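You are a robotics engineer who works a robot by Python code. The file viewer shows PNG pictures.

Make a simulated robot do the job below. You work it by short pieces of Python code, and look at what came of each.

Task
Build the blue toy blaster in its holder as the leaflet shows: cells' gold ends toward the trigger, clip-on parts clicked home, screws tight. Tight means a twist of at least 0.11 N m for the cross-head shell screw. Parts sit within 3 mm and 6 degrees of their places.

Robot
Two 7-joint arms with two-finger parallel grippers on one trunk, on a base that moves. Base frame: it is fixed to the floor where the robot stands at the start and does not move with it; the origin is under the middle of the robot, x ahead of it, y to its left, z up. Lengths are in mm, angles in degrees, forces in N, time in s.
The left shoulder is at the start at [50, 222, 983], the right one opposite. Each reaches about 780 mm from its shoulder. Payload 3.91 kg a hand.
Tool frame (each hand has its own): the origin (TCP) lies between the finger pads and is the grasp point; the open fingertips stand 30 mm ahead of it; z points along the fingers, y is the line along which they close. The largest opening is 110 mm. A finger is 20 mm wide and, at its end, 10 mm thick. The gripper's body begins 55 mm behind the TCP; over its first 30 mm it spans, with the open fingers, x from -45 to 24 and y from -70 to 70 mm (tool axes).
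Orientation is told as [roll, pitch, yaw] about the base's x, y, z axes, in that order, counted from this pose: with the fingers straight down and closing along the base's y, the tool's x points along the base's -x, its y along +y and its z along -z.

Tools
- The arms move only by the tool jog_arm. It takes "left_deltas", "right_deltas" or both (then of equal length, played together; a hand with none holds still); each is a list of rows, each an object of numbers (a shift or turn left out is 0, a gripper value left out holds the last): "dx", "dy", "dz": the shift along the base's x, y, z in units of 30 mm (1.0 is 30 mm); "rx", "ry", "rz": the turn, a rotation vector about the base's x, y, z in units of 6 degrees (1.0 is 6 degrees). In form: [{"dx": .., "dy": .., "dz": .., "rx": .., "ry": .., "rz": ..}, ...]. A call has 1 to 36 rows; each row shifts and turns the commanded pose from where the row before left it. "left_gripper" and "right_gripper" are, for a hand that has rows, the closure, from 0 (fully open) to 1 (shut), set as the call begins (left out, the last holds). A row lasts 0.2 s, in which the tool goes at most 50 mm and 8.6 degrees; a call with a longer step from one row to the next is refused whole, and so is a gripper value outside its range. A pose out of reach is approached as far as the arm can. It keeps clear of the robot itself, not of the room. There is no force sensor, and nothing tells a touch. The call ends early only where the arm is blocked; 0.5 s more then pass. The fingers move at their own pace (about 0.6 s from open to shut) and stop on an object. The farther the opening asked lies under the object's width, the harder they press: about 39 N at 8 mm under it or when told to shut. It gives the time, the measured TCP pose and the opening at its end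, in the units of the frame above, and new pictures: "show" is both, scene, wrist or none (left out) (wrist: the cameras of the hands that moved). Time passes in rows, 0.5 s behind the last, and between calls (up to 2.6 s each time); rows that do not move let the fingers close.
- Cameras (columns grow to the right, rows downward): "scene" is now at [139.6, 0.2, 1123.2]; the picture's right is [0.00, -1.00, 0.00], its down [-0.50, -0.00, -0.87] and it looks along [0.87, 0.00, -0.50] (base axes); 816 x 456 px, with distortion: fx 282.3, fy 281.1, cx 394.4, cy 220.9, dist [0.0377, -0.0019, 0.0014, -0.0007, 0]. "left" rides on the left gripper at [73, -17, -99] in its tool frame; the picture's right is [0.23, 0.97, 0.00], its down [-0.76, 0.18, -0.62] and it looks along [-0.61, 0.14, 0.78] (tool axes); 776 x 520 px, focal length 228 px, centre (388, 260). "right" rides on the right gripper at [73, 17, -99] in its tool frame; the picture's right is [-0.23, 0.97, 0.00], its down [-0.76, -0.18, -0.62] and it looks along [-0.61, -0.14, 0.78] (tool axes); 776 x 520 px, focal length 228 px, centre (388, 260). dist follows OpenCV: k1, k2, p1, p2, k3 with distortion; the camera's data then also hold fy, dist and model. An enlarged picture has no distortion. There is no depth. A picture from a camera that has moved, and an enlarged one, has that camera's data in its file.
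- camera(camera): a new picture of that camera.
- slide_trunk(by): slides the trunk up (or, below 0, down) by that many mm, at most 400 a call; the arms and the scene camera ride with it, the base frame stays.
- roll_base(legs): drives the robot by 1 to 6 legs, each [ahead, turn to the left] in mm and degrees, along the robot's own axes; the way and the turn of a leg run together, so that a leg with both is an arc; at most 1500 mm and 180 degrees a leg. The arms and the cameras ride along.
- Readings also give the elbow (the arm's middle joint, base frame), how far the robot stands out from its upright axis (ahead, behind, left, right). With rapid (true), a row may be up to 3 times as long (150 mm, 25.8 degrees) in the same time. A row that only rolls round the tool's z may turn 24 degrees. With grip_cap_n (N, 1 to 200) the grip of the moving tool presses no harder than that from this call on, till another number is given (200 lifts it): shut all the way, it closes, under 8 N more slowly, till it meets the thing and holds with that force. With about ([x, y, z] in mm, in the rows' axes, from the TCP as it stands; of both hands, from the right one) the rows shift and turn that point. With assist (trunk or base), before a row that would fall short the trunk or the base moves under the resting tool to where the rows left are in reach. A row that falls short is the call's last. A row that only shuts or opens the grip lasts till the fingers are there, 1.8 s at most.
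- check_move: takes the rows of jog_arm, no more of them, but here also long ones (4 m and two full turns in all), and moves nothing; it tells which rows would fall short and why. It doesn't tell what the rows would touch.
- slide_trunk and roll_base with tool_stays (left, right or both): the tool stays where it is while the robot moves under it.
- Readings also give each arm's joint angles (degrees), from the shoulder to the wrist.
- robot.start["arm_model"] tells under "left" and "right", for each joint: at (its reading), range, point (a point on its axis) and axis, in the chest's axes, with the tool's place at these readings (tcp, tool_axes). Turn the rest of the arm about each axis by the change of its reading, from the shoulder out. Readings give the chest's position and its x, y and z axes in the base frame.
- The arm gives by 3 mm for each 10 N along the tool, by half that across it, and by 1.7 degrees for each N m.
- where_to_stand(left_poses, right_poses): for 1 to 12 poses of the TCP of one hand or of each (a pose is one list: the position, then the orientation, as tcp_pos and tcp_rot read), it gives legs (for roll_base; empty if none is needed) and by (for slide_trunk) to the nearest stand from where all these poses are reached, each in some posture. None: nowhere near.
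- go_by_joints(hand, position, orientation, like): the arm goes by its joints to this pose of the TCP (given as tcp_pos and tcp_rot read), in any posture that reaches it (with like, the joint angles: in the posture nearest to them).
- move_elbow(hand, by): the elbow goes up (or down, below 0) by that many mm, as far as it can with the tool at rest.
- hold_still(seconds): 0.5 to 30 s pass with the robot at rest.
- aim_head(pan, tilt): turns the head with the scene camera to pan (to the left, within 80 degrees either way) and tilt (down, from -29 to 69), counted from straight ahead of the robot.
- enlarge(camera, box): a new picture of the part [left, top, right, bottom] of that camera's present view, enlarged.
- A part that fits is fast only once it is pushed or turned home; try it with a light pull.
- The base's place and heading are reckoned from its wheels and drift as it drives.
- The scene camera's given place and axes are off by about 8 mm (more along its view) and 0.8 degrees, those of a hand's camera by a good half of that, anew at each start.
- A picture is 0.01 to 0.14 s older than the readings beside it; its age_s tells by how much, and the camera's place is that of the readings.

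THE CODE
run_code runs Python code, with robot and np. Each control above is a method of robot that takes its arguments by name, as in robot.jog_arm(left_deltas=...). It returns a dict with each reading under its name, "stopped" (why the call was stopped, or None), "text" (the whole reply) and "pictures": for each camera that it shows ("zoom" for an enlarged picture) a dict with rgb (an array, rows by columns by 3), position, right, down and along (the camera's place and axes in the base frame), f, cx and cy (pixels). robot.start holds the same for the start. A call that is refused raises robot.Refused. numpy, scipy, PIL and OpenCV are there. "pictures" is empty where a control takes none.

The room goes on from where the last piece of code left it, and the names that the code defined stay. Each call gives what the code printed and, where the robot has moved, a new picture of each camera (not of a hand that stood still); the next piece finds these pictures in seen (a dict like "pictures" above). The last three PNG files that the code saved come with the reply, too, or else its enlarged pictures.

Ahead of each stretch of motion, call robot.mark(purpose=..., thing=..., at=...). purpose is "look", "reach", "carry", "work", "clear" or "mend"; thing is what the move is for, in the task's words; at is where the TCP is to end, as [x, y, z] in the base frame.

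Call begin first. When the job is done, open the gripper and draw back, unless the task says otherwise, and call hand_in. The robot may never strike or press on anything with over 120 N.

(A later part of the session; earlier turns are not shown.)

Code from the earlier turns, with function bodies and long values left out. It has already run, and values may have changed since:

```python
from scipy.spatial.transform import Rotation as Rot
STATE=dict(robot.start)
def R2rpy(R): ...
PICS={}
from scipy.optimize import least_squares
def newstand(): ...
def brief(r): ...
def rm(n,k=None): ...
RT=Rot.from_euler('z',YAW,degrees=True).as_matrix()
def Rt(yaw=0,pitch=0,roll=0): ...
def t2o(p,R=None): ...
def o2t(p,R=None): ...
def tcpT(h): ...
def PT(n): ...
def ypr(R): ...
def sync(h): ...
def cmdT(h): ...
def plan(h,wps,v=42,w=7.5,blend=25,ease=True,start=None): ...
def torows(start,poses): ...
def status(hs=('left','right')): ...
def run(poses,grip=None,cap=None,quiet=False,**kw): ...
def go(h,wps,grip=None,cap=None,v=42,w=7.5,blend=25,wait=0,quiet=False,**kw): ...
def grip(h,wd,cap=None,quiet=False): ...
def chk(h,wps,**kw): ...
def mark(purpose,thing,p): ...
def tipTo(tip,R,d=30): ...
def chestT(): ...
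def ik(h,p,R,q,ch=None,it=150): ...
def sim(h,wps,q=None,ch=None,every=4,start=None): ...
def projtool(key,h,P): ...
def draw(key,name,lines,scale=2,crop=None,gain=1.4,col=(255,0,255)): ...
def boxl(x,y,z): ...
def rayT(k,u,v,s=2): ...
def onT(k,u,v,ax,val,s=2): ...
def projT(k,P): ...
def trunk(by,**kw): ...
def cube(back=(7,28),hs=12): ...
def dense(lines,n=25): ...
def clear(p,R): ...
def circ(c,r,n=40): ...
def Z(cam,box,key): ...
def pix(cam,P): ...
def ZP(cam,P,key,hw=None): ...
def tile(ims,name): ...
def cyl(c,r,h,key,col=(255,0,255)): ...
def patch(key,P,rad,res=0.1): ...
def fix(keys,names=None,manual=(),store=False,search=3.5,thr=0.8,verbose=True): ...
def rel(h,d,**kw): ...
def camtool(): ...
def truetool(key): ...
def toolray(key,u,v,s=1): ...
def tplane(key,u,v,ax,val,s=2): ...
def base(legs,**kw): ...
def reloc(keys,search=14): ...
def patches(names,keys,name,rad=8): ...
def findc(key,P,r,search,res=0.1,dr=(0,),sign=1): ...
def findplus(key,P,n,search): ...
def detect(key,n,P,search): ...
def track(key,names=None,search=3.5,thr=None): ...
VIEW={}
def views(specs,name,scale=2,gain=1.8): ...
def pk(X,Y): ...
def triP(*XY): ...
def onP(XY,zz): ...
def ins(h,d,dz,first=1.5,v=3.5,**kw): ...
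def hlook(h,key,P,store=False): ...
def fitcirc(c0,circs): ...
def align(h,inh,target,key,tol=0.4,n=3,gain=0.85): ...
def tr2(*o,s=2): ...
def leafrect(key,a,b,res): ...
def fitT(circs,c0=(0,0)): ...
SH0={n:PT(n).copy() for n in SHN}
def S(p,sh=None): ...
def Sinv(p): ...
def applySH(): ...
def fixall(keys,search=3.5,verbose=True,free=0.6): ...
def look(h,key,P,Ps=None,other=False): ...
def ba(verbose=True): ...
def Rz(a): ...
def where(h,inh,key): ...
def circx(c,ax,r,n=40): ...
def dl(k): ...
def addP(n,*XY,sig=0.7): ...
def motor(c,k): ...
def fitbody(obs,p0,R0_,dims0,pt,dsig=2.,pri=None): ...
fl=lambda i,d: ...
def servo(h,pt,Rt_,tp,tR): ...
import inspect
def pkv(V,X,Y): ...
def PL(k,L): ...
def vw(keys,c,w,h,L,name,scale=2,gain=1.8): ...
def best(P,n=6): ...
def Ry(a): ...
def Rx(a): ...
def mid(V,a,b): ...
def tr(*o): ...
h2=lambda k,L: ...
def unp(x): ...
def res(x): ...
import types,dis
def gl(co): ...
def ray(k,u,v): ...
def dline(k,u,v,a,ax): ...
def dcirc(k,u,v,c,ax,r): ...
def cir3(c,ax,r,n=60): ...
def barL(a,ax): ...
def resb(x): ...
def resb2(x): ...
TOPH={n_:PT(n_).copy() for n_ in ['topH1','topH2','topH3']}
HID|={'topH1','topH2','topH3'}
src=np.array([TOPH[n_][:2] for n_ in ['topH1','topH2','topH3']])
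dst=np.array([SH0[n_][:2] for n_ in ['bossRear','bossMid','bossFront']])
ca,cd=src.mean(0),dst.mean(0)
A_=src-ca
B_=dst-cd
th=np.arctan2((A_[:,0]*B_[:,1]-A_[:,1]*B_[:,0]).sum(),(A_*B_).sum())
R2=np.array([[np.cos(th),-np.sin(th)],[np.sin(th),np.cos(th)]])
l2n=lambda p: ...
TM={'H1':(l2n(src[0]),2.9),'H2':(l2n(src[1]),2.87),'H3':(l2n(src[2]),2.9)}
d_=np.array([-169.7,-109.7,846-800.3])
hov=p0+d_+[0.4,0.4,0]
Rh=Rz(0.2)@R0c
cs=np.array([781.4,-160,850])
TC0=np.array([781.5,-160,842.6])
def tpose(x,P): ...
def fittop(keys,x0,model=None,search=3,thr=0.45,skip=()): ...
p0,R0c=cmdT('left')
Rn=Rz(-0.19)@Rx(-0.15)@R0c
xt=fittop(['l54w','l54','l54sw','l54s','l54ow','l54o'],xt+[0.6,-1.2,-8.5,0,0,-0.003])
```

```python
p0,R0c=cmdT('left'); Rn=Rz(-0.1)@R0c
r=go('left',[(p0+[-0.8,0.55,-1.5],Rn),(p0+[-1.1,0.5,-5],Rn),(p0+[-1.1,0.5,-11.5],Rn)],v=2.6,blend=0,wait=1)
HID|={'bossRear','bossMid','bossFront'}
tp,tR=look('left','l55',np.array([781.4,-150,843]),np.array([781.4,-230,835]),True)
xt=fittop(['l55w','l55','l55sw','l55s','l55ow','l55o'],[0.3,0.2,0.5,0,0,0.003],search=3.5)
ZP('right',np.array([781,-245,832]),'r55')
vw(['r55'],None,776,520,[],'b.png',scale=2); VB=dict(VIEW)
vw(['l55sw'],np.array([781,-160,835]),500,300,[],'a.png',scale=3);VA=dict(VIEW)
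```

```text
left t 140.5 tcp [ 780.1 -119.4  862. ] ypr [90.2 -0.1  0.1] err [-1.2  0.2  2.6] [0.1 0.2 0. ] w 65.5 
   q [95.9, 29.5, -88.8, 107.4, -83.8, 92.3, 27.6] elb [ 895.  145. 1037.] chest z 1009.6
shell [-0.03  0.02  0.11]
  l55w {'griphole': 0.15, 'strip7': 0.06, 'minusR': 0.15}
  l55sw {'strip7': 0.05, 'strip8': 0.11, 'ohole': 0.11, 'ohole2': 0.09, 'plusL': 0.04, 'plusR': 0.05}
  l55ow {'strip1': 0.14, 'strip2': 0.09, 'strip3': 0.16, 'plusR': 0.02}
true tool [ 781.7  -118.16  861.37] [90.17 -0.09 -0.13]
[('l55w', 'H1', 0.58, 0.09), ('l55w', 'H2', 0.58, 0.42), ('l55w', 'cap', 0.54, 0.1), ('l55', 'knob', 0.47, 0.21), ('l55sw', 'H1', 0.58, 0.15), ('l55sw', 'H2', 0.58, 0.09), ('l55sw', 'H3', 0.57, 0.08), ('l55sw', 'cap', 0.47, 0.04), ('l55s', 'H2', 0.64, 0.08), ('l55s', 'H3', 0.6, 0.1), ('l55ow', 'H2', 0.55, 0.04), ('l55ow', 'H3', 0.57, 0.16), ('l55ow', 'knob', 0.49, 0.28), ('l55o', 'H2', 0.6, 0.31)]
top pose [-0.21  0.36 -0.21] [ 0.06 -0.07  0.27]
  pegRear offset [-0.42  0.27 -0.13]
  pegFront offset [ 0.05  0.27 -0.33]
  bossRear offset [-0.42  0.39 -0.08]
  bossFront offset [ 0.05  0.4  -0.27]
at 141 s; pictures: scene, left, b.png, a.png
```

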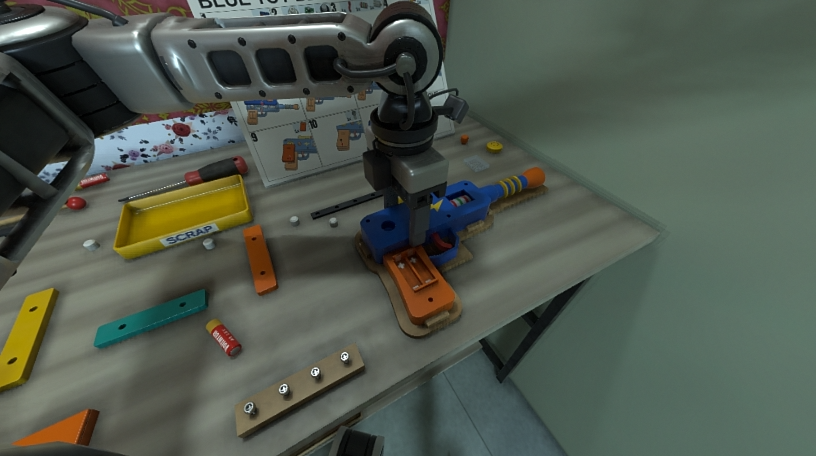

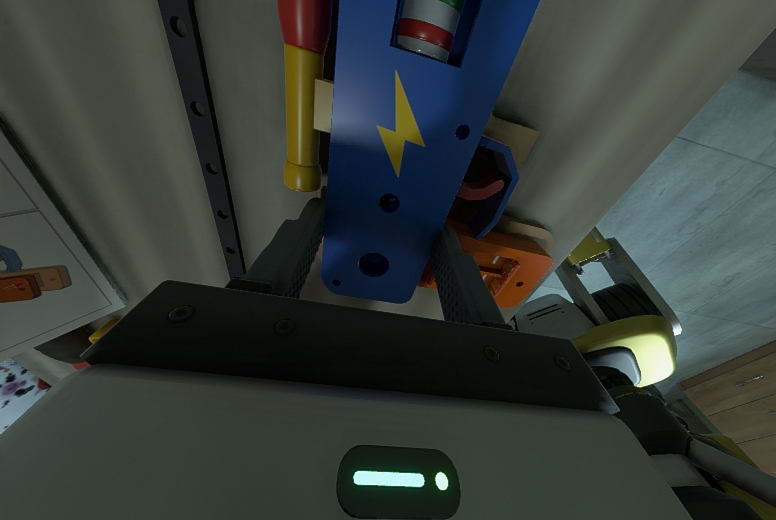

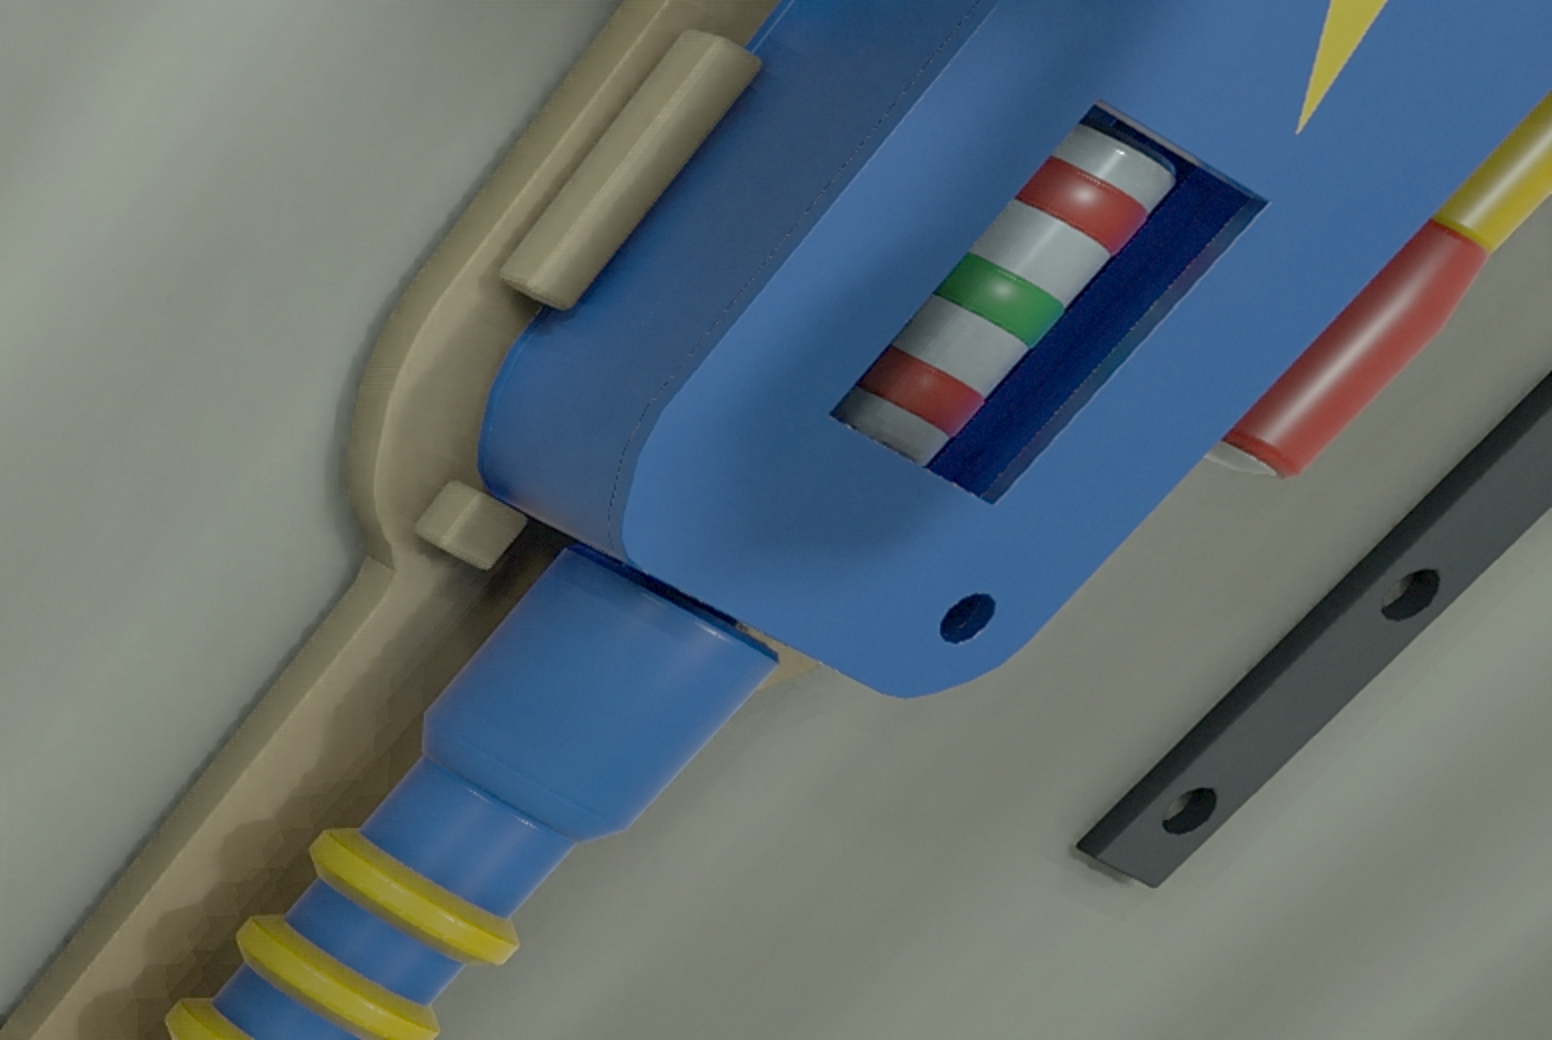

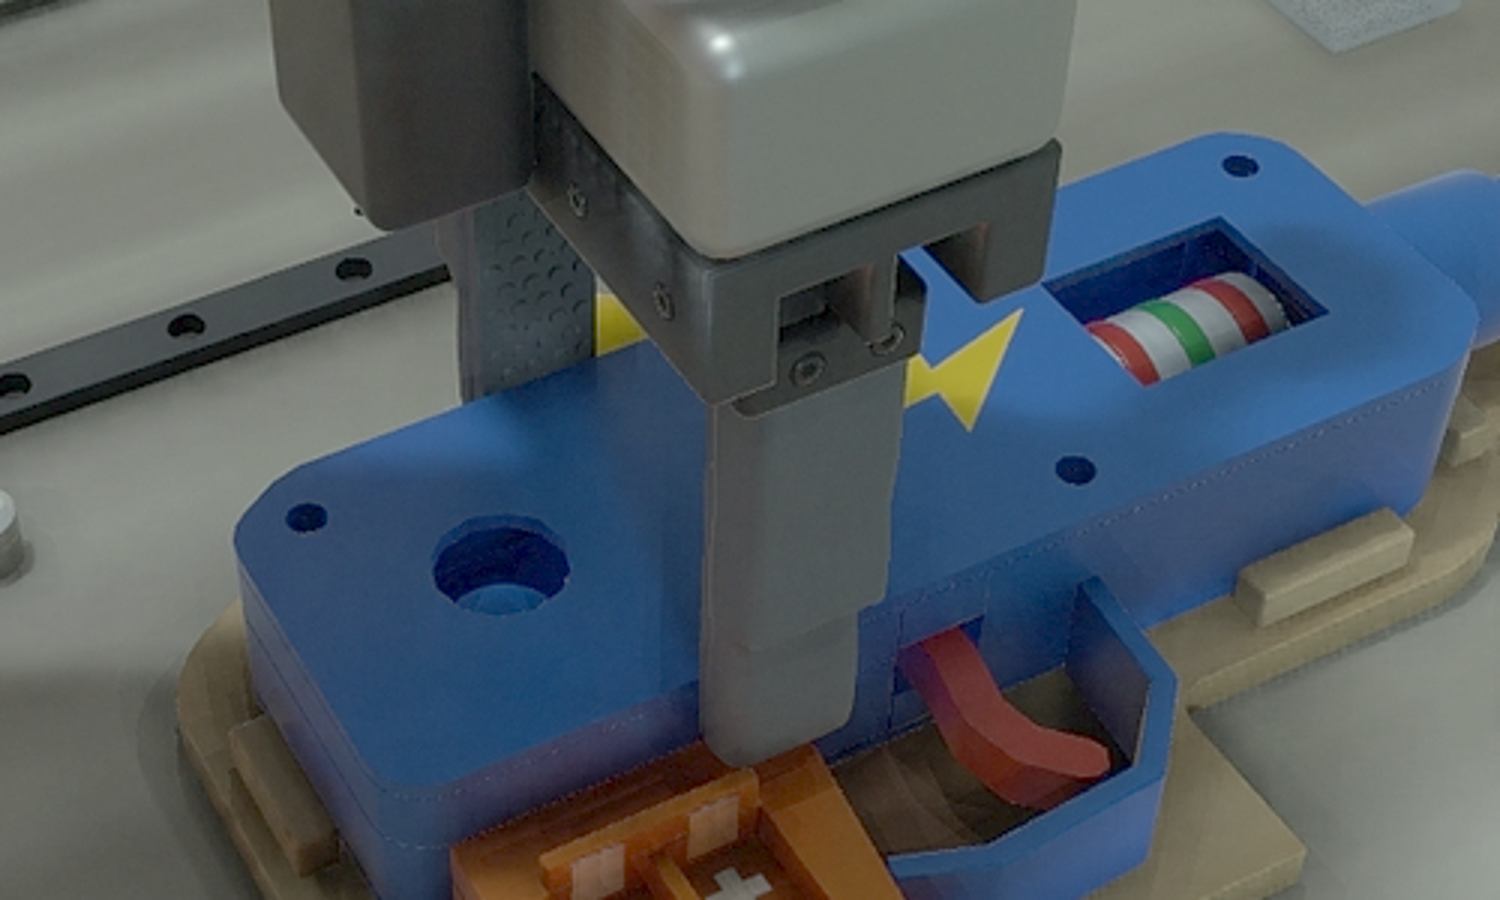

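```python
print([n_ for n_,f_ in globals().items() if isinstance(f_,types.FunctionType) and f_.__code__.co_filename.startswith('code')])
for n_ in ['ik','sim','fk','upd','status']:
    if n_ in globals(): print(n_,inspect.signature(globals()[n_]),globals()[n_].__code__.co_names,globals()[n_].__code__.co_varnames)
am=robot.start['arm_model']
for h in ('left','right'):
    print(h,am[h])
print({k:v for k,v in r.items() if k not in('pictures','text')})
print(best(np.array([1075,-170,930.]),12))
```

```text
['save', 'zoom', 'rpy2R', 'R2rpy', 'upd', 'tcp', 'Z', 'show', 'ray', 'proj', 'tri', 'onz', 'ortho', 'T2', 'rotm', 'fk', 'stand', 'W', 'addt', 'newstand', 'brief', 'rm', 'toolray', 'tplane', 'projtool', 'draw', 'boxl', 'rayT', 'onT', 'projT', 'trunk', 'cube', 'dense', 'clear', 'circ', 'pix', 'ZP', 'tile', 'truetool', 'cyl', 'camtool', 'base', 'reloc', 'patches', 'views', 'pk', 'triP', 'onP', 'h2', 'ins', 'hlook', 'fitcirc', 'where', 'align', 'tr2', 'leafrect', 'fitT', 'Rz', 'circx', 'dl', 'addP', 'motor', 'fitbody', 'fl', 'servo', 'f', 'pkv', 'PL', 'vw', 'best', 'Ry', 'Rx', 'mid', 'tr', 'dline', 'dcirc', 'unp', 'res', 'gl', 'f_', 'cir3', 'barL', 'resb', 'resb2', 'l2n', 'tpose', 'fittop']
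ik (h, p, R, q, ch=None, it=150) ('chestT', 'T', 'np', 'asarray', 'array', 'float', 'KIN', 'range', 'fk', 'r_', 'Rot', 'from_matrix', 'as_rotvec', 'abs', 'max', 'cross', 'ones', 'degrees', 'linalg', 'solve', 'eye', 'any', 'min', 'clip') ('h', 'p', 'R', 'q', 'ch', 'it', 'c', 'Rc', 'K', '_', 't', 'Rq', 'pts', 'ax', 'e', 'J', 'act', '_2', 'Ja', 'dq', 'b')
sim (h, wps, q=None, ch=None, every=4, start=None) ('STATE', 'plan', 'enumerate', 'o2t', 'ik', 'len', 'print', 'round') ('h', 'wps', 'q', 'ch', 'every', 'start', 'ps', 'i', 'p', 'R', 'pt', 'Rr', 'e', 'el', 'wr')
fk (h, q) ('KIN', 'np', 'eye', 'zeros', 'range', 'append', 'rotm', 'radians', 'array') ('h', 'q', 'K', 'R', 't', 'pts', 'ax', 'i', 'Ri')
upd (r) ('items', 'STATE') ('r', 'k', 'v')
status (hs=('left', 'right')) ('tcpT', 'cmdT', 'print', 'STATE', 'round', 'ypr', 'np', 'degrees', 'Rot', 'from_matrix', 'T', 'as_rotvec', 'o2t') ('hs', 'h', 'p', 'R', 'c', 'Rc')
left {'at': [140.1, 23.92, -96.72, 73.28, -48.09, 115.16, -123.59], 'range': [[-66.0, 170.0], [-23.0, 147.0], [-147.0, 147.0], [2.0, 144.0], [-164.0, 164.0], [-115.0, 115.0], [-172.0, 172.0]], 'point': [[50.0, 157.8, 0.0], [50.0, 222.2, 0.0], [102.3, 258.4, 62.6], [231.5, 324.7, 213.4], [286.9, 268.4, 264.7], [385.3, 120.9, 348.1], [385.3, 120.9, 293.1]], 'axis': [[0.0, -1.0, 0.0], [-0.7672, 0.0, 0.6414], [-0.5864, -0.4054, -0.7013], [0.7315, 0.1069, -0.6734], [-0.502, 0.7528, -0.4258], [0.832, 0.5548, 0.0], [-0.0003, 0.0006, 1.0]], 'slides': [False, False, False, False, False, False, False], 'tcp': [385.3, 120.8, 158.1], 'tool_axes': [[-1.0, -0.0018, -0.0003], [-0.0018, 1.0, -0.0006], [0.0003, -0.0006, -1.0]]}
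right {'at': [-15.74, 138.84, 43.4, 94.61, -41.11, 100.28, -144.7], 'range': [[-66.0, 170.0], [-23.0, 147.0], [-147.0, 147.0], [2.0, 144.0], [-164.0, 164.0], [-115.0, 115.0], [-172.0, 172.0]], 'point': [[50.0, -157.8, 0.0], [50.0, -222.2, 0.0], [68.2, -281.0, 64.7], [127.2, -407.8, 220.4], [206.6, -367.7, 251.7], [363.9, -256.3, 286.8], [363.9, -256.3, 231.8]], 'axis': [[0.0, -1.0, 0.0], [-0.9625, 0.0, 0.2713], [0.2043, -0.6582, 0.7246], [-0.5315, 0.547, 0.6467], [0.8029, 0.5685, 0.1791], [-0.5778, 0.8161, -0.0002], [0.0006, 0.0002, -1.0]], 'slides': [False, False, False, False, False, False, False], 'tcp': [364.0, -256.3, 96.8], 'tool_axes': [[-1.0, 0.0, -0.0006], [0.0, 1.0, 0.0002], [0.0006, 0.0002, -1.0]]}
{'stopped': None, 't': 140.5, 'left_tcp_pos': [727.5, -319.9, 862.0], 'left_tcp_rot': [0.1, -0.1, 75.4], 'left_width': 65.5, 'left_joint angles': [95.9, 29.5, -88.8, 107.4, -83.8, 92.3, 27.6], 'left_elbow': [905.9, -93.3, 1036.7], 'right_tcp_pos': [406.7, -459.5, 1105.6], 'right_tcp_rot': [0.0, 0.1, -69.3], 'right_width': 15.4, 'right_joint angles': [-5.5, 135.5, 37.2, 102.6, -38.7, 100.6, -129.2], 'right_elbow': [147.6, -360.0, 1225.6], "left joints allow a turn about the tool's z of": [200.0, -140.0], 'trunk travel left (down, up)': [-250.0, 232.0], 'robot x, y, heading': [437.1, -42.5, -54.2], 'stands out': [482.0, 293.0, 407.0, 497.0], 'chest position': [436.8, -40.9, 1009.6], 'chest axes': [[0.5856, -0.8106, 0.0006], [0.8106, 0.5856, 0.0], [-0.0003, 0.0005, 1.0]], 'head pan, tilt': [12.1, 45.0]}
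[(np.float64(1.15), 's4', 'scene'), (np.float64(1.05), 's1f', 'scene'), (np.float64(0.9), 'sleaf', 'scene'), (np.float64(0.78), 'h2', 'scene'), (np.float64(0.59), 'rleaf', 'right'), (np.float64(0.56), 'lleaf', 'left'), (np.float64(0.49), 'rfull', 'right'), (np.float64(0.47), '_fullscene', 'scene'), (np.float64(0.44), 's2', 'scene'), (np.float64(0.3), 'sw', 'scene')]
at 141 s; pictures: none, as the robot has not moved
```

```python
from PIL import Image
print([ (k,PICS[k]['rgb'].shape) for k in PICS if k.startswith(('h','sleaf','s1f','s4','leaf'))])
Image.fromarray(PICS['sleaf']['rgb']).resize((PICS['sleaf']['rgb'].shape[1]*2,PICS['sleaf']['rgb'].shape[0]*2),Image.LANCZOS).save('a.png')
Z('scene',[255,110,460,190],'s56leaf')
vw(['s56leaf'],None,816,520,[],'b.png',scale=2)
```

```text
(key, a, b, res)
[('sleaf', (453, 816, 3)), ('h1', (453, 816, 3)), ('h2', (453, 816, 3)), ('s1f', (453, 816, 3)), ('s4', (453, 816, 3)), ('s4h', (453, 816, 3)), ('s49t', (453, 816, 3)), ('s49c', (453, 816, 3))]
at 141 s; pictures: a.png, b.png
```

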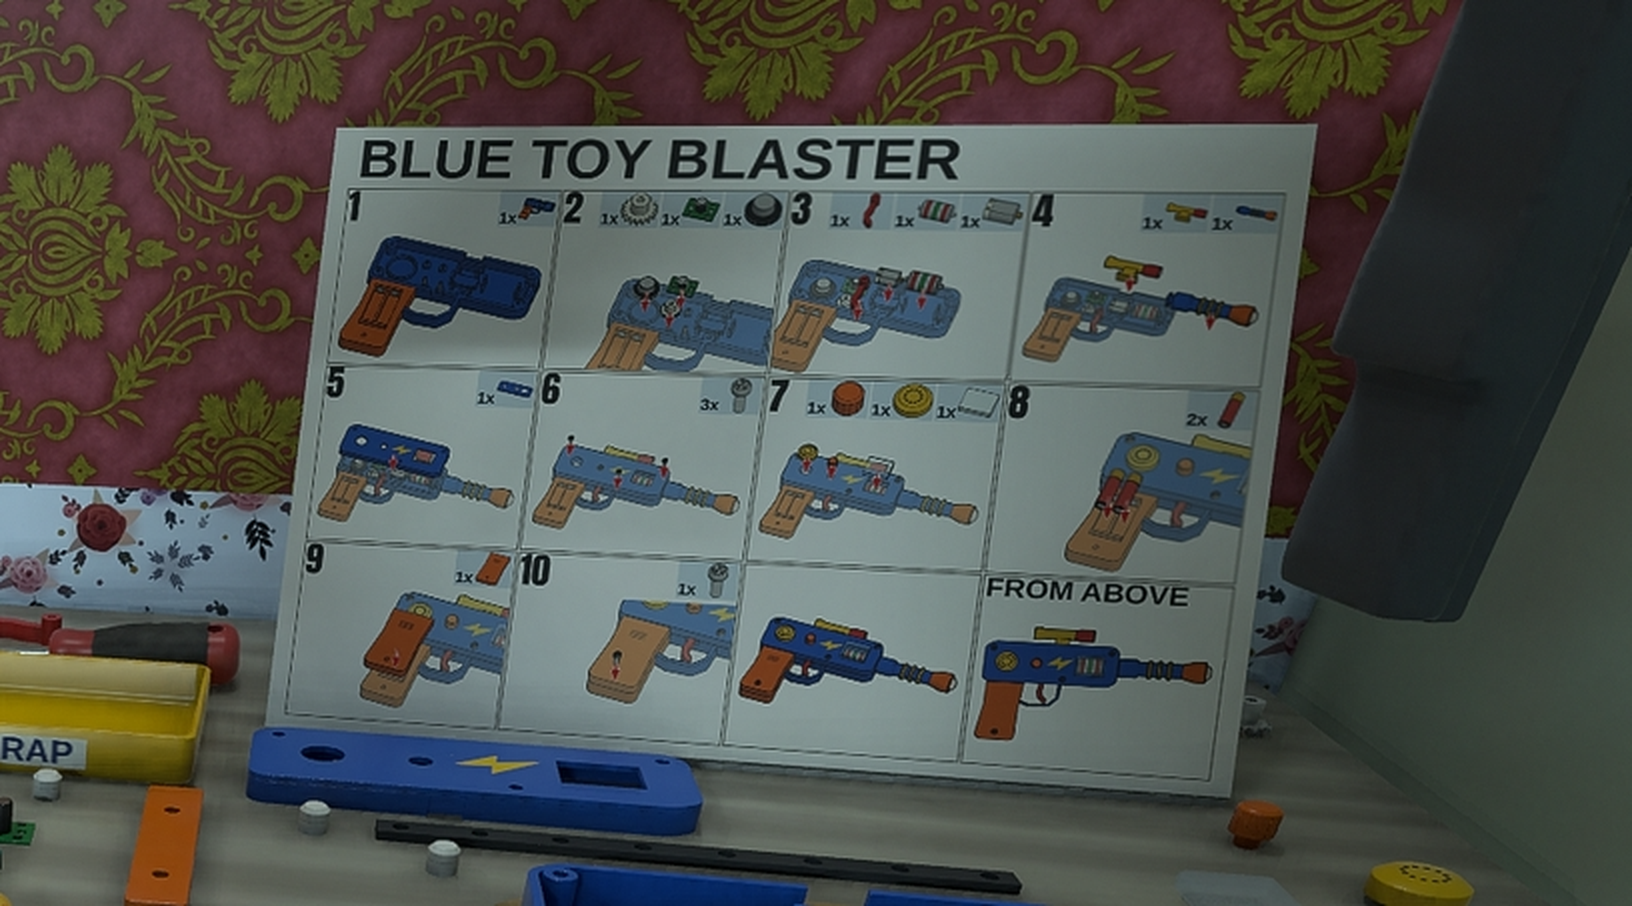

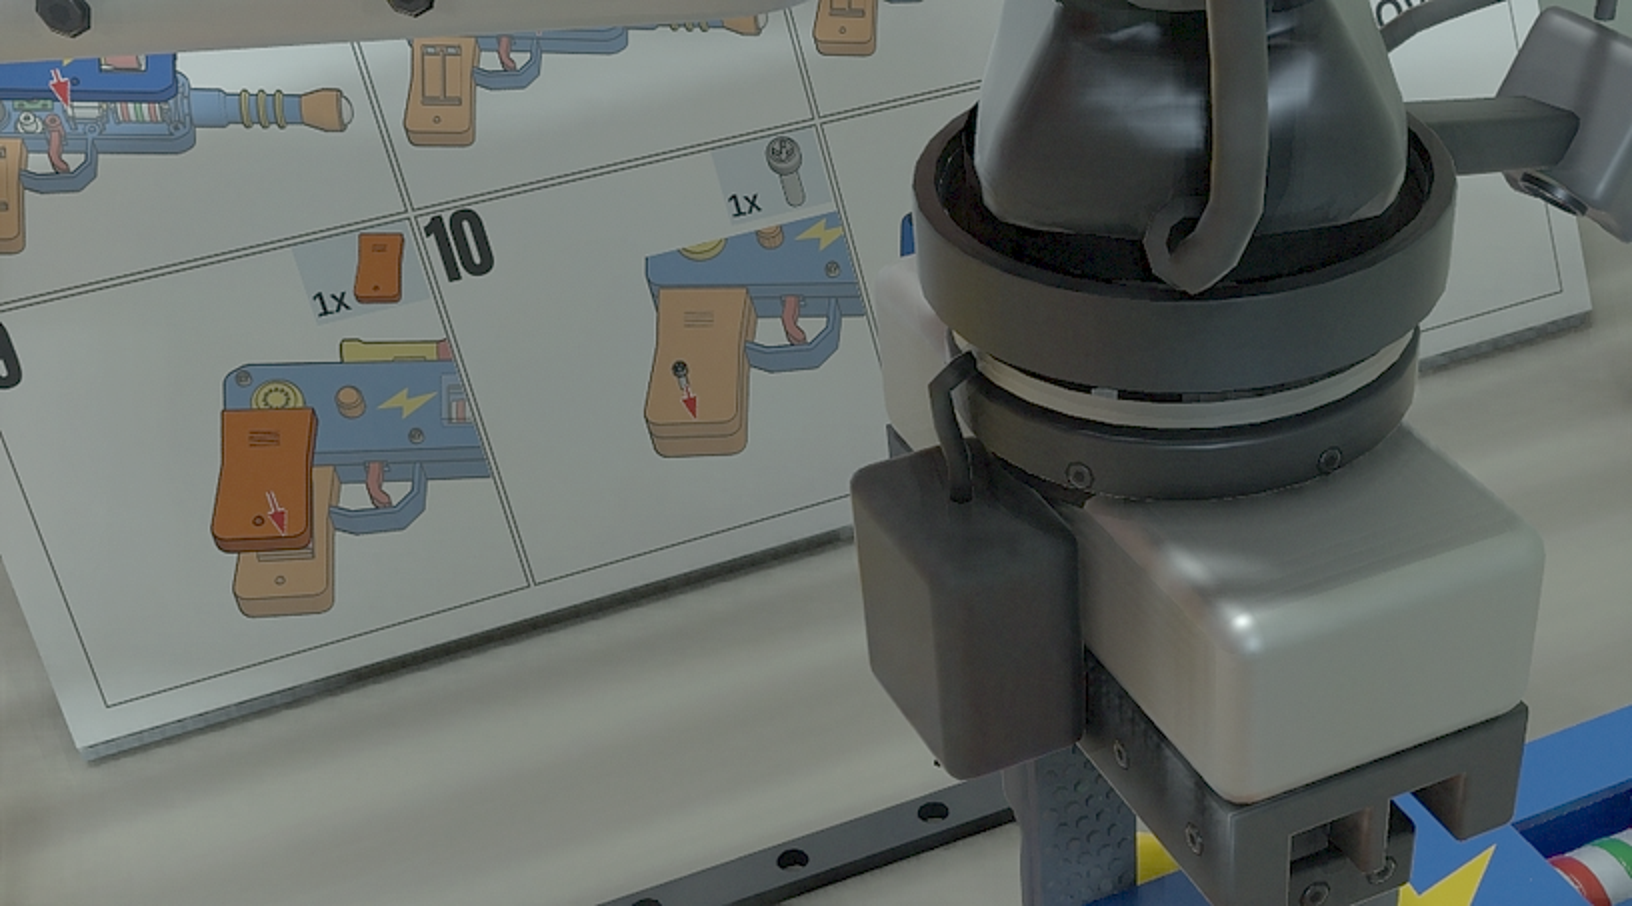

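```python
ZP('scene',np.array([654,33,818]),'s56a'); ZP('scene',np.array([654,93,818]),'s56b')
vw(['s56a'],None,816,520,[],'a.png',scale=2);VA=dict(VIEW)
vw(['s56b'],None,816,520,[],'b.png',scale=2);VB=dict(VIEW)
print(best(np.array([654,50,820.]),10))
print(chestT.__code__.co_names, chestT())
```

```text
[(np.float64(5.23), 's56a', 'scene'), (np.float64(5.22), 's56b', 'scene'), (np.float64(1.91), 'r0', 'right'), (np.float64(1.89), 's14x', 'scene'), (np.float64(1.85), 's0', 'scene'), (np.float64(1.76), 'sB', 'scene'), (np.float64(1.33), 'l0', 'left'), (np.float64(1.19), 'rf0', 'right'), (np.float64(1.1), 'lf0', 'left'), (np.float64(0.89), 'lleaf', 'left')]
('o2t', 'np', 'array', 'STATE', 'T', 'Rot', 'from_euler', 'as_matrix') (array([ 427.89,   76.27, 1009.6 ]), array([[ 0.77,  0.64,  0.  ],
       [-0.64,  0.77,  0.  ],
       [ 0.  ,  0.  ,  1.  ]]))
at 141 s; pictures: a.png, b.png
```

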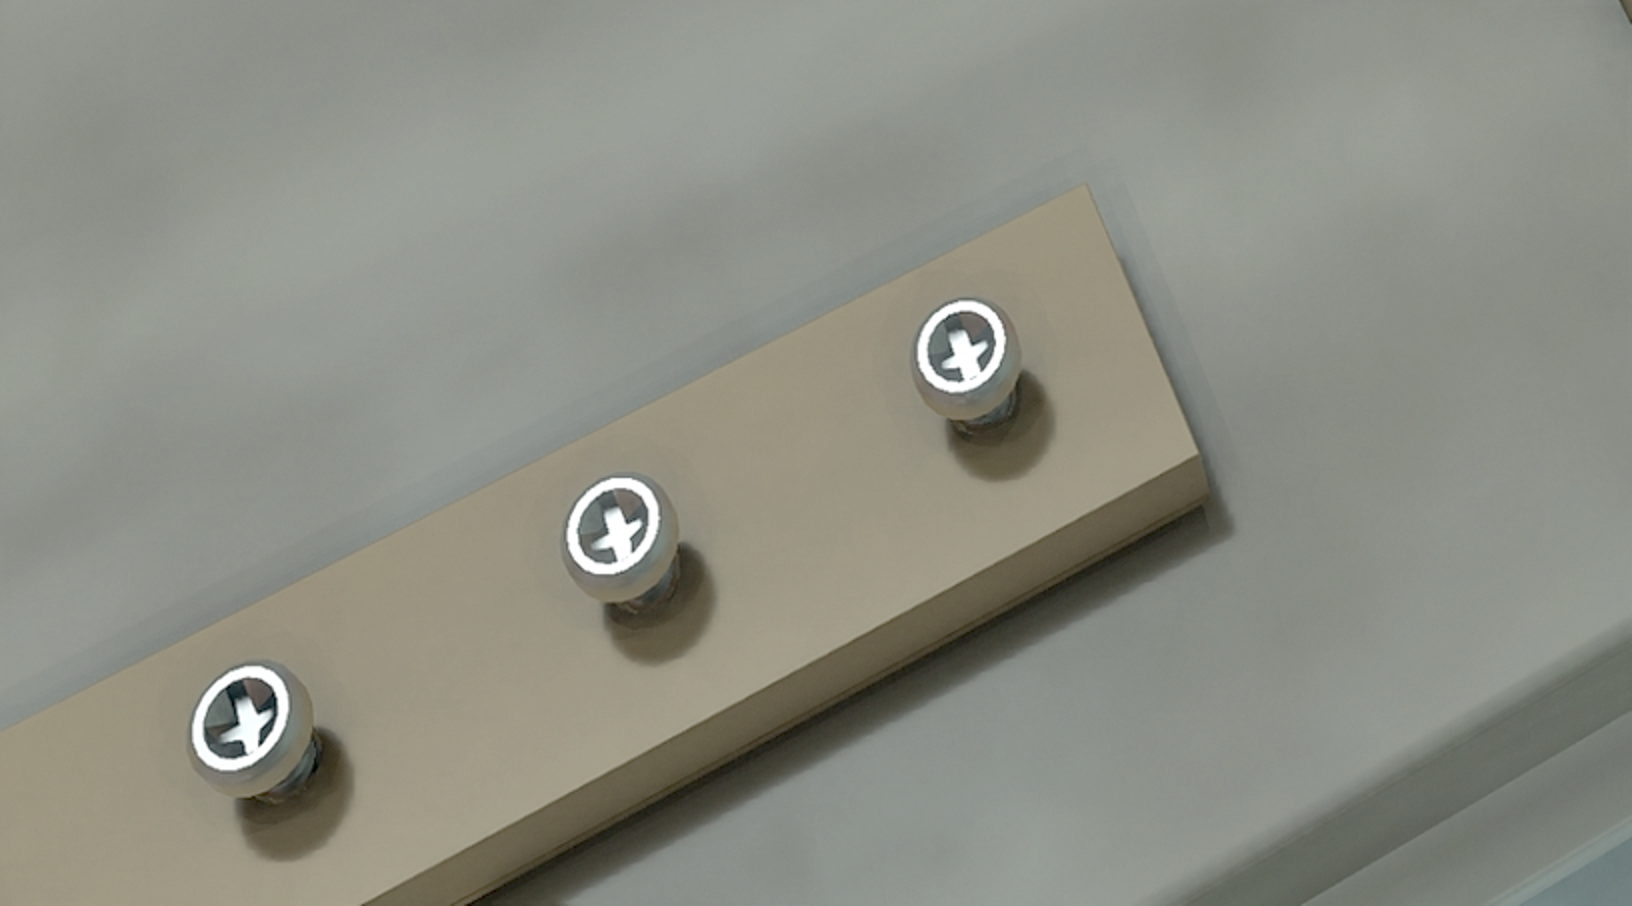

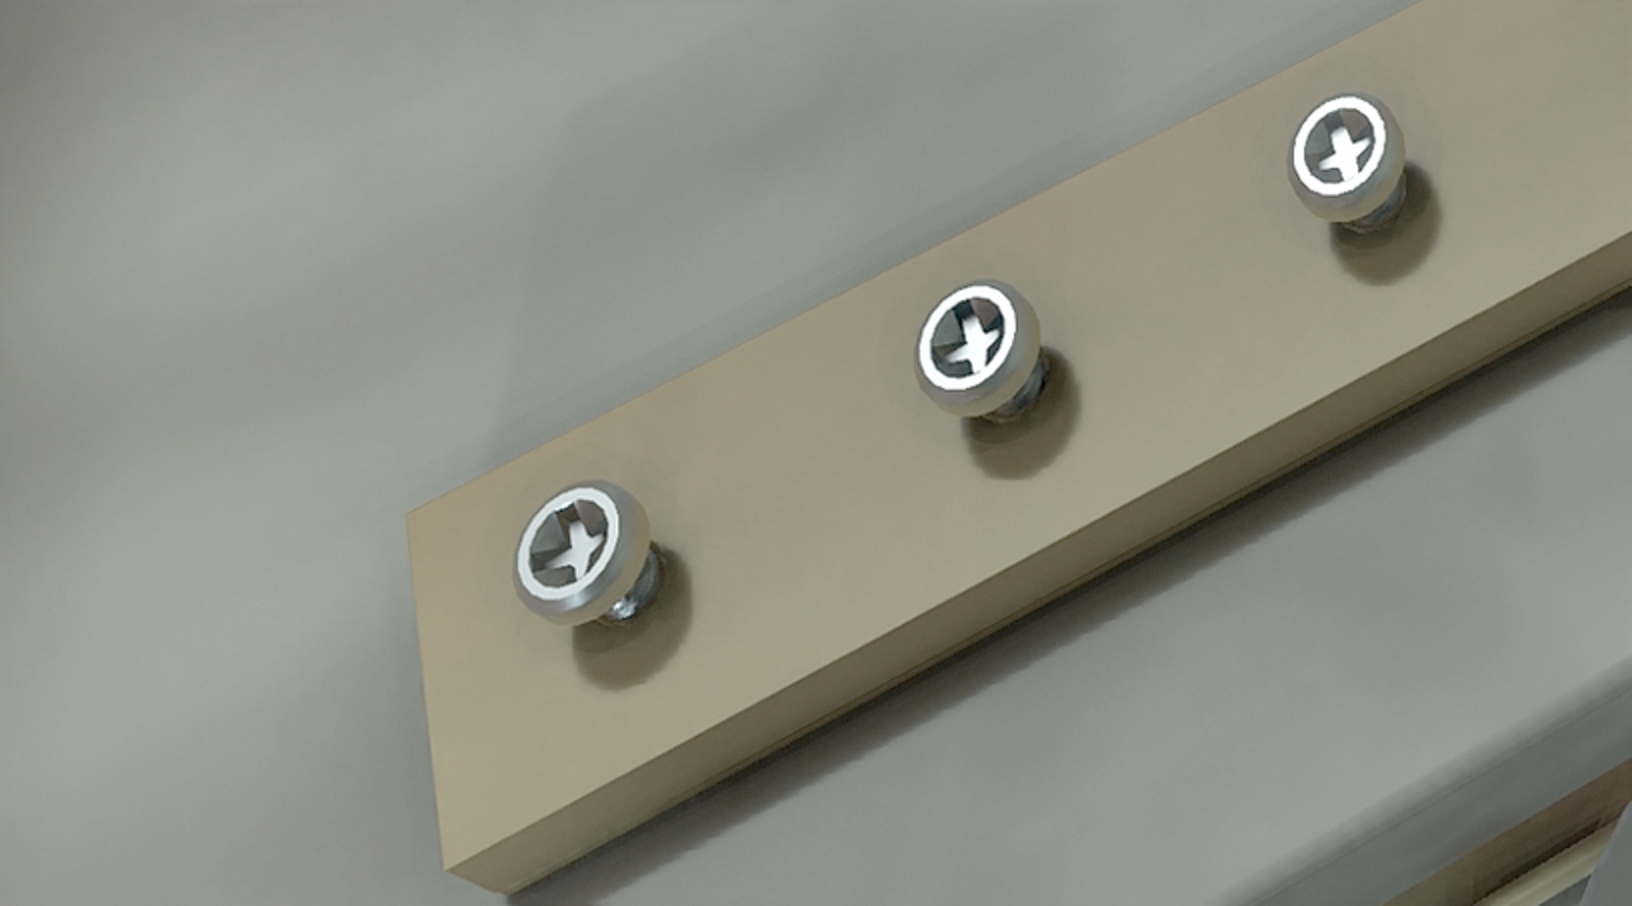

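```python
p0,R0c=cmdT('left')
for vv in (18.2,48.1,78,108.4):
    for yaw in (90,180):
        wps=[(p0+[0,0,45],R0c),(np.array([654.3,vv,890]),Rt(yaw)),(np.array([654.3,vv,848]),Rt(yaw))]
        try: print(vv,yaw,chk('left',wps)['text'])
        except Exception as e: print(vv,yaw,e)
def pose6(p,R):
    po,Ro=t2o(np.asarray(p,float),R); return [float(x) for x in np.r_[po,R2rpy(Ro)]]
print(pose6(*cmdT('left')))
LP=[pose6([654.3,vv,848],Rt(90)) for vv in (18.2,48.1,78)]+[pose6([a,b,872],Rt(90)) for a,b in [(803.7,-73.5),(757.9,-178.4),(804.8,-245.4)]]
print(robot.where_to_stand(left_poses=LP)['text'])
```

```text
left hand would fall short: row 2, 3 (row 2: joint 4 at its end (1 is at the shoulder); short by 7.0 mm and 0.0 degrees; the last pose is in reach with the trunk moved by -100.0 mm; with assist the robot looks for a place from which the rows are in reach)
18.2 90 left hand would fall short: row 2, 3 (row 2: joint 4 at its end (1 is at the shoulder); short by 7.0 mm and 0.0 degrees; the last pose is in reach with the trunk moved by -100.0 mm; with assist the robot looks for a place from which the rows are in reach)
left hand would fall short: row 2, 3 (row 2: joint 4 at its end (1 is at the shoulder); short by 6.0 mm and 2.0 degrees; the last pose is in reach with the trunk moved by -100.0 mm; with assist the robot looks for a place from which the rows are in reach)
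18.2 180 left hand would fall short: row 2, 3 (row 2: joint 4 at its end (1 is at the shoulder); short by 6.0 mm and 2.0 degrees; the last pose is in reach with the trunk moved by -100.0 mm; with assist the robot looks for a place from which the rows are in reach)
left hand would fall short: row 2, 3 (row 2: joint 4 at its end (1 is at the shoulder); short by 37.0 mm and 0.0 degrees; the last pose is in reach with the trunk moved by -150.0 mm; with assist the robot looks for a place from which the rows are in reach)
48.1 90 left hand would fall short: row 2, 3 (row 2: joint 4 at its end (1 is at the shoulder); short by 37.0 mm and 0.0 degrees; the last pose is in reach with the trunk moved by -150.0 mm; with assist the robot looks for a place from which the rows are in reach)
left hand would fall short: row 2, 3 (row 2: joint 4 at its end (1 is at the shoulder); short by 36.0 mm and 15.0 degrees; the last pose is in reach with the trunk moved by -150.0 mm; with assist the robot looks for a place from which the rows are in reach)
48.1 180 left hand would fall short: row 2, 3 (row 2: joint 4 at its end (1 is at the shoulder); short by 36.0 mm and 15.0 degrees; the last pose is in reach with the trunk moved by -150.0 mm; with assist the robot looks for a place from which the rows are in reach)
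left hand would fall short: row 2, 3 (row 2: joint 4 at its end (1 is at the shoulder); short by 65.0 mm and 0.0 degrees; the last pose is in reach with the trunk moved by -150.0 mm; with assist the robot looks for a place from which the rows are in reach)
78 90 left hand would fall short: row 2, 3 (row 2: joint 4 at its end (1 is at the shoulder); short by 65.0 mm and 0.0 degrees; the last pose is in reach with the trunk moved by -150.0 mm; with assist the robot looks for a place from which the rows are in reach)
left hand would fall short: row 2, 3 (row 2: joint 4 at its end (1 is at the shoulder); short by 64.0 mm and 23.0 degrees; the last pose is in reach with the trunk moved by -150.0 mm; with assist the robot looks for a place from which the rows are in reach)
78 180 left hand would fall short: row 2, 3 (row 2: joint 4 at its end (1 is at the shoulder); short by 64.0 mm and 23.0 degrees; the last pose is in reach with the trunk moved by -150.0 mm; with assist the robot looks for a place from which the rows are in reach)
left hand would fall short: row 2, 3 (row 2: joint 4 at its end (1 is at the shoulder); short by 92.0 mm and 0.0 degrees; the last pose is in reach with the trunk moved by -200.0 mm; with assist the robot looks for a place from which the rows are in reach)
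108.4 90 left hand would fall short: row 2, 3 (row 2: joint 4 at its end (1 is at the shoulder); short by 92.0 mm and 0.0 degrees; the last pose is in reach with the trunk moved by -200.0 mm; with assist the robot looks for a place from which the rows are in reach)
left hand would fall short: row 2, 3 (row 2: joint 4 at its end (1 is at the shoulder); short by 90.0 mm and 31.0 degrees; the last pose is in reach with the trunk moved by -200.0 mm; with assist the robot looks for a place from which the rows are in reach)
108.4 180 left hand would fall short: row 2, 3 (row 2: joint 4 at its end (1 is at the shoulder); short by 90.0 mm and 31.0 degrees; the last pose is in reach with the trunk moved by -200.0 mm; with assist the robot looks for a place from which the rows are in reach)
[728.6042850095888, -320.3577737647009, 859.4233001011029, -0.05315288106363086, 0.02865935908154574, 75.3723648177312]
legs: [[0.0, -90.0], [150.0, 0.0], [0.0, 90.0]]
by: 200.0
at 141 s; pictures: scene
```

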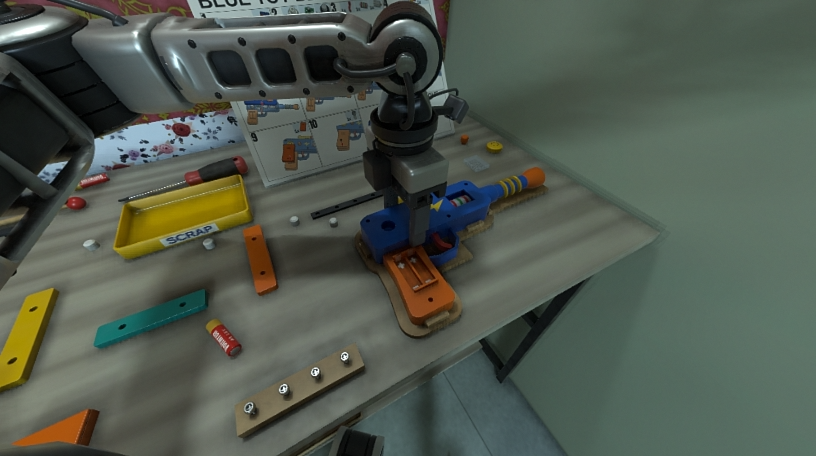

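```python
RNG=np.array(am['left']['range'])
def chs(head,dz=0,back=0):
    c,Rc=chestT(); h0=np.degrees(np.arctan2(Rc[1,0],Rc[0,0])); return (c+[0,0,dz]-back*np.array([np.cos(np.radians(h0)),np.sin(np.radians(h0)),0]),Rz(head))
def follow(h,q,pts,ch,n=6):
    """pts: list of (p,R); tracks them one after another, gives q at each"""
    out=[];prev=None
    for p,R in pts:
        seq=[(p,R)] if prev is None else [(prev[0]+(p-prev[0])*t,Rot.from_rotvec(Rot.from_matrix(R@prev[1].T).as_rotvec()*t).as_matrix()@prev[1]) for t in np.linspace(0,1,n+1)[1:]]
        for pp,RR in seq: q,e,el,wr=ik(h,pp,RR,q,ch)
        out.append((np.array(q),e,el,wr)); prev=(p,R)
    return out
q0=STATE['left_joint angles']
print(ik('left',*cmdT('left'),q0))
names=['s1','front','s2','mid','s3','rear']
PP=[[654.3,18.2,848],[804.8,-245.4,872],[654.3,48.1,848],[757.9,-178.4,872],[654.3,78,848],[803.7,-73.5,872]]
for head,dz,back in [(-39.3,150,0),(-39.3,220,0),(-30,120,0),(-30,200,0),(-22,0,0),(-22,120,0),(-39.3,0,70),(-39.3,100,60),(-18,100,0)]:
    ch=chs(head,dz,back); pts=[(cmdT('left')[0]+[0,0,dz/2],Rt(90))]+[(np.array(p,float),Rt(90)) for p in PP]
    o=follow('left',q0,pts,ch)[1:]
    print('---',head,dz,back)
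    for n_,(q,e,el,wr) in zip(names,o): print('  ',n_,np.round(q),'e%.1f'%e,'margin %.0f'%np.minimum(q-RNG[:,0],RNG[:,1]-q)[:6].min(),'elb',np.round(el))
```

```text
(array([ 95.71,  29.32, -89.03, 107.2 , -84.19,  92.12,  27.6 ]), np.float64(0.006430025382996973), array([ 896.07,  145.04, 1036.72]), array([ 781.08, -119.44, 1049.42]))
--- -39.3 150 0
   s1 [  75.   33. -110.  140. -120.   82.   61.] e0.0 margin 4 elb [ 893.  173. 1086.]
   front [ 82.   5. -97.  67. -95.  80.  11.] e0.0 margin 28 elb [ 841.   36. 1114.]
   s2 [  77.   36. -116.  144. -122.   80.   62.] e2.6 margin 0 elb [ 898.  188. 1097.]
   mid [  84.   15. -102.   93.  -96.   77.   28.] e0.0 margin 38 elb [ 870.   79. 1128.]
   s3 [  81.   37. -122.  144. -121.   76.   62.] e12.2 margin 0 elb [ 901.  192. 1111.]
   rear [  93.   35. -113.  111.  -96.   69.   26.] e0.0 margin 33 elb [ 903.  177. 1166.]
--- -39.3 220 0
   s1 [  66.   32. -116.  131. -132.   77.   58.] e0.0 margin 13 elb [ 881.  179. 1116.]
   front [  75.    2. -100.   59.  -98.   73.    8.] e0.0 margin 25 elb [ 825.   30. 1147.]
   s2 [  66.   37. -120.  135. -136.   76.   59.] e0.0 margin 9 elb [ 885.  201. 1121.]
   mid [  76.   13. -104.   86. -103.   72.   26.] e0.0 margin 36 elb [ 859.   76. 1154.]
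   s3 [  67.   41. -125.  139. -141.   75.   60.] e0.0 margin 5 elb [ 887.  225. 1126.]
   rear [  81.   34. -112.  105. -105.   66.   25.] e0.0 margin 35 elb [ 898.  171. 1183.]
--- -30 120 0
   s1 [  81.   25. -106.  137. -110.   83.   54.] e0.0 margin 7 elb [ 873.  201. 1080.]
   front [ 84.  -9. -95.  53. -92.  83.   3.] e0.0 margin 14 elb [ 799.   41. 1097.]
   s2 [  81.   30. -108.  142. -113.   83.   55.] e0.0 margin 2 elb [ 876.  227. 1083.]
   mid [ 85.   4. -97.  84. -94.  82.  21.] e0.0 margin 27 elb [ 840.   96. 1102.]
   s3 [  91.   30. -119.  144. -110.   73.   56.] e6.9 margin 0 elb [ 880.  226. 1126.]
   rear [  96.   23. -110.  104.  -89.   72.   19.] e0.0 margin 37 elb [ 875.  191. 1153.]
--- -30 200 0
   s1 [  71.   24. -114.  128. -124.   77.   51.] e0.0 margin 16 elb [ 862.  205. 1112.]
   front [ 75. -13. -99.  44. -96.  76.  -1.] e0.0 margin 10 elb [ 779.   33. 1134.]
   s2 [  72.   29. -118.  133. -127.   77.   53.] e0.0 margin 11 elb [ 865.  228. 1117.]
   mid [  77.    2. -102.   78. -100.   75.   19.] e0.0 margin 25 elb [ 829.   90. 1140.]
   s3 [  73.   34. -122.  138. -132.   76.   54.] e0.0 margin 6 elb [ 867.  254. 1122.]
   rear [  82.   22. -109.   98. -101.   70.   19.] e0.0 margin 38 elb [ 872.  187. 1166.]
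--- -22 0 0
   s1 [ 96.  19. -88. 134. -83.  89.  47.] e0.0 margin 10 elb [ 852.  228. 1040.]
   front [ 97. -23. -90.  38. -84.  93.  -7.] e0.9 margin 0 elb [ 752.   40. 1043.]
   s2 [ 98.  24. -88. 140. -82.  88.  48.] e0.0 margin 4 elb [ 853.  257. 1047.]
   mid [ 98.  -6. -89.  75. -83.  92.  14.] e0.0 margin 17 elb [ 807.  106. 1049.]
   s3 [ 121.   27. -107.  144.  -73.   67.   41.] e3.2 margin 0 elb [ 822.  283. 1147.]
   rear [ 113.   13. -107.   96.  -68.   77.    9.] e0.0 margin 36 elb [ 829.  208. 1120.]
--- -22 120 0
   s1 [  82.   18. -105.  131. -107.   82.   47.] e0.0 margin 13 elb [ 850.  225. 1084.]
   front [ 81. -23. -90.  38. -98.  85.  -7.] e1.4 margin 0 elb [ 751.   40. 1087.]
   s2 [  75.   25. -101.  137. -112.   88.   45.] e0.0 margin 7 elb [ 846.  263. 1054.]
   mid [ 80.  -6. -92.  75. -99.  87.  13.] e0.0 margin 17 elb [ 806.  106. 1080.]
   s3 [  75.   31. -103.  142. -114.   88.   45.] e0.0 margin 2 elb [ 845.  294. 1057.]
   rear [ 82.  15. -93.  96. -98.  85.  13.] e0.0 margin 30 elb [ 848.  211. 1088.]
--- -39.3 0 70
   s1 [ 96.  37. -89. 134. -83.  90.  46.] e0.0 margin 10 elb [ 849.  231. 1034.]
   front [ 96.  -6. -90.  37. -86.  94.  -7.] e0.0 margin 17 elb [ 748.   37. 1039.]
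   s2 [ 96.  43. -88. 140. -83.  90.  47.] e0.0 margin 4 elb [ 851.  260. 1033.]
   mid [ 96.  11. -89.  76. -85.  94.  14.] e0.0 margin 21 elb [ 806.  106. 1042.]
   s3 [ 120.   45. -111.  144.  -76.   74.   42.] e4.1 margin 0 elb [ 832.  289. 1113.]
   rear [ 112.   31. -110.   96.  -72.   80.    9.] e0.0 margin 35 elb [ 832.  211. 1104.]
--- -39.3 100 60
   s1 [  83.   36. -101.  134. -104.   83.   49.] e0.0 margin 10 elb [ 856.  221. 1077.]
   front [ 86.  -3. -93.  44. -91.  85.  -4.] e0.0 margin 20 elb [ 767.   40. 1088.]
   s2 [  83.   42. -103.  140. -106.   83.   49.] e0.0 margin 4 elb [ 858.  249. 1078.]
   mid [ 87.  12. -95.  79. -92.  84.  16.] e0.0 margin 31 elb [ 817.  103. 1092.]
   s3 [  93.   45. -114.  144. -106.   76.   50.] e3.4 margin 0 elb [ 859.  264. 1113.]
   rear [  96.   33. -106.   99.  -87.   76.   14.] e0.0 margin 39 elb [ 854.  202. 1130.]
--- -18 100 0
   s1 [  85.   15. -102.  130. -103.   83.   44.] e0.0 margin 14 elb [ 839.  237. 1078.]
   front [ 85. -23. -95.  42. -91.  82.  -5.] e17.5 margin 0 elb [ 753.   63. 1074.]
   s2 [  86.   20. -105.  135. -104.   82.   45.] e0.0 margin 9 elb [ 841.  263. 1085.]
   mid [ 87. -12. -96.  71. -91.  84.  11.] e0.0 margin 11 elb [ 792.  107. 1092.]
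   s3 [  87.   26. -107.  141. -106.   81.   45.] e0.0 margin 3 elb [ 841.  293. 1088.]
   rear [ 90.  10. -98.  92. -91.  82.  11.] e0.0 margin 33 elb [ 836.  210. 1105.]
at 141 s; pictures: none, as the robot has not moved
```

```python
q=STATE['right_joint angles']; pr,Rr=cmdT('right')
for dz in (0,50,100,150,215):
    q,e,el,wr=ik('right',pr,Rr,q,chs(-39.3,dz)); print(dz,np.round(q),round(e,1),np.round(el))
print(chk('right',[(pr-[0,0,215],Rr)])['text'])
q=q0
for dz in (0,50,100,150,215):
    q,e,el,wr=ik('left',cmdT('left')[0]+[0,0,45],Rt(90),q,chs(-39.3,dz)); print(dz,np.round(q),round(e,1),np.round(el))
print(RT.T@PICS['r55']['p'], RT.T@PICS['s56a']['p'])
```

```text
0 [  -6.  135.   37.  102.  -39.  101. -129.] 0.0 [ 228. -306. 1228.]
50 [  -7.  132.   34.  111.  -43.   94. -127.] 0.0 [ 221. -319. 1263.]
100 [  -9.  129.   31.  118.  -48.   87. -124.] 0.0 [ 218. -331. 1299.]
150 [ -12.  127.   27.  124.  -54.   79. -121.] 0.0 [ 221. -343. 1337.]
215 [ -19.  126.   23.  129.  -63.   69. -117.] 0.0 [ 235. -359. 1389.]
every row is in reach
every row is in reach
0 [100.  29. -86. 105. -79.  96.  27.] 0.0 [ 893.  144. 1058.]
50 [ 95.  29. -89. 107. -85.  92.  27.] 0.0 [ 896.  145. 1084.]
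100 [ 90.  29. -93. 107. -91.  87.  28.] 0.0 [ 897.  145. 1110.]
150 [ 85.  29. -97. 106. -97.  82.  28.] 0.0 [ 895.  142. 1135.]
215 [  79.   27. -102.  102. -103.   76.   27.] 0.0 [ 889.  138. 1168.]
[ 479.48 -258.48 1197.42] [ 535.56   18.53 1122.89]
at 141 s; pictures: scene
```

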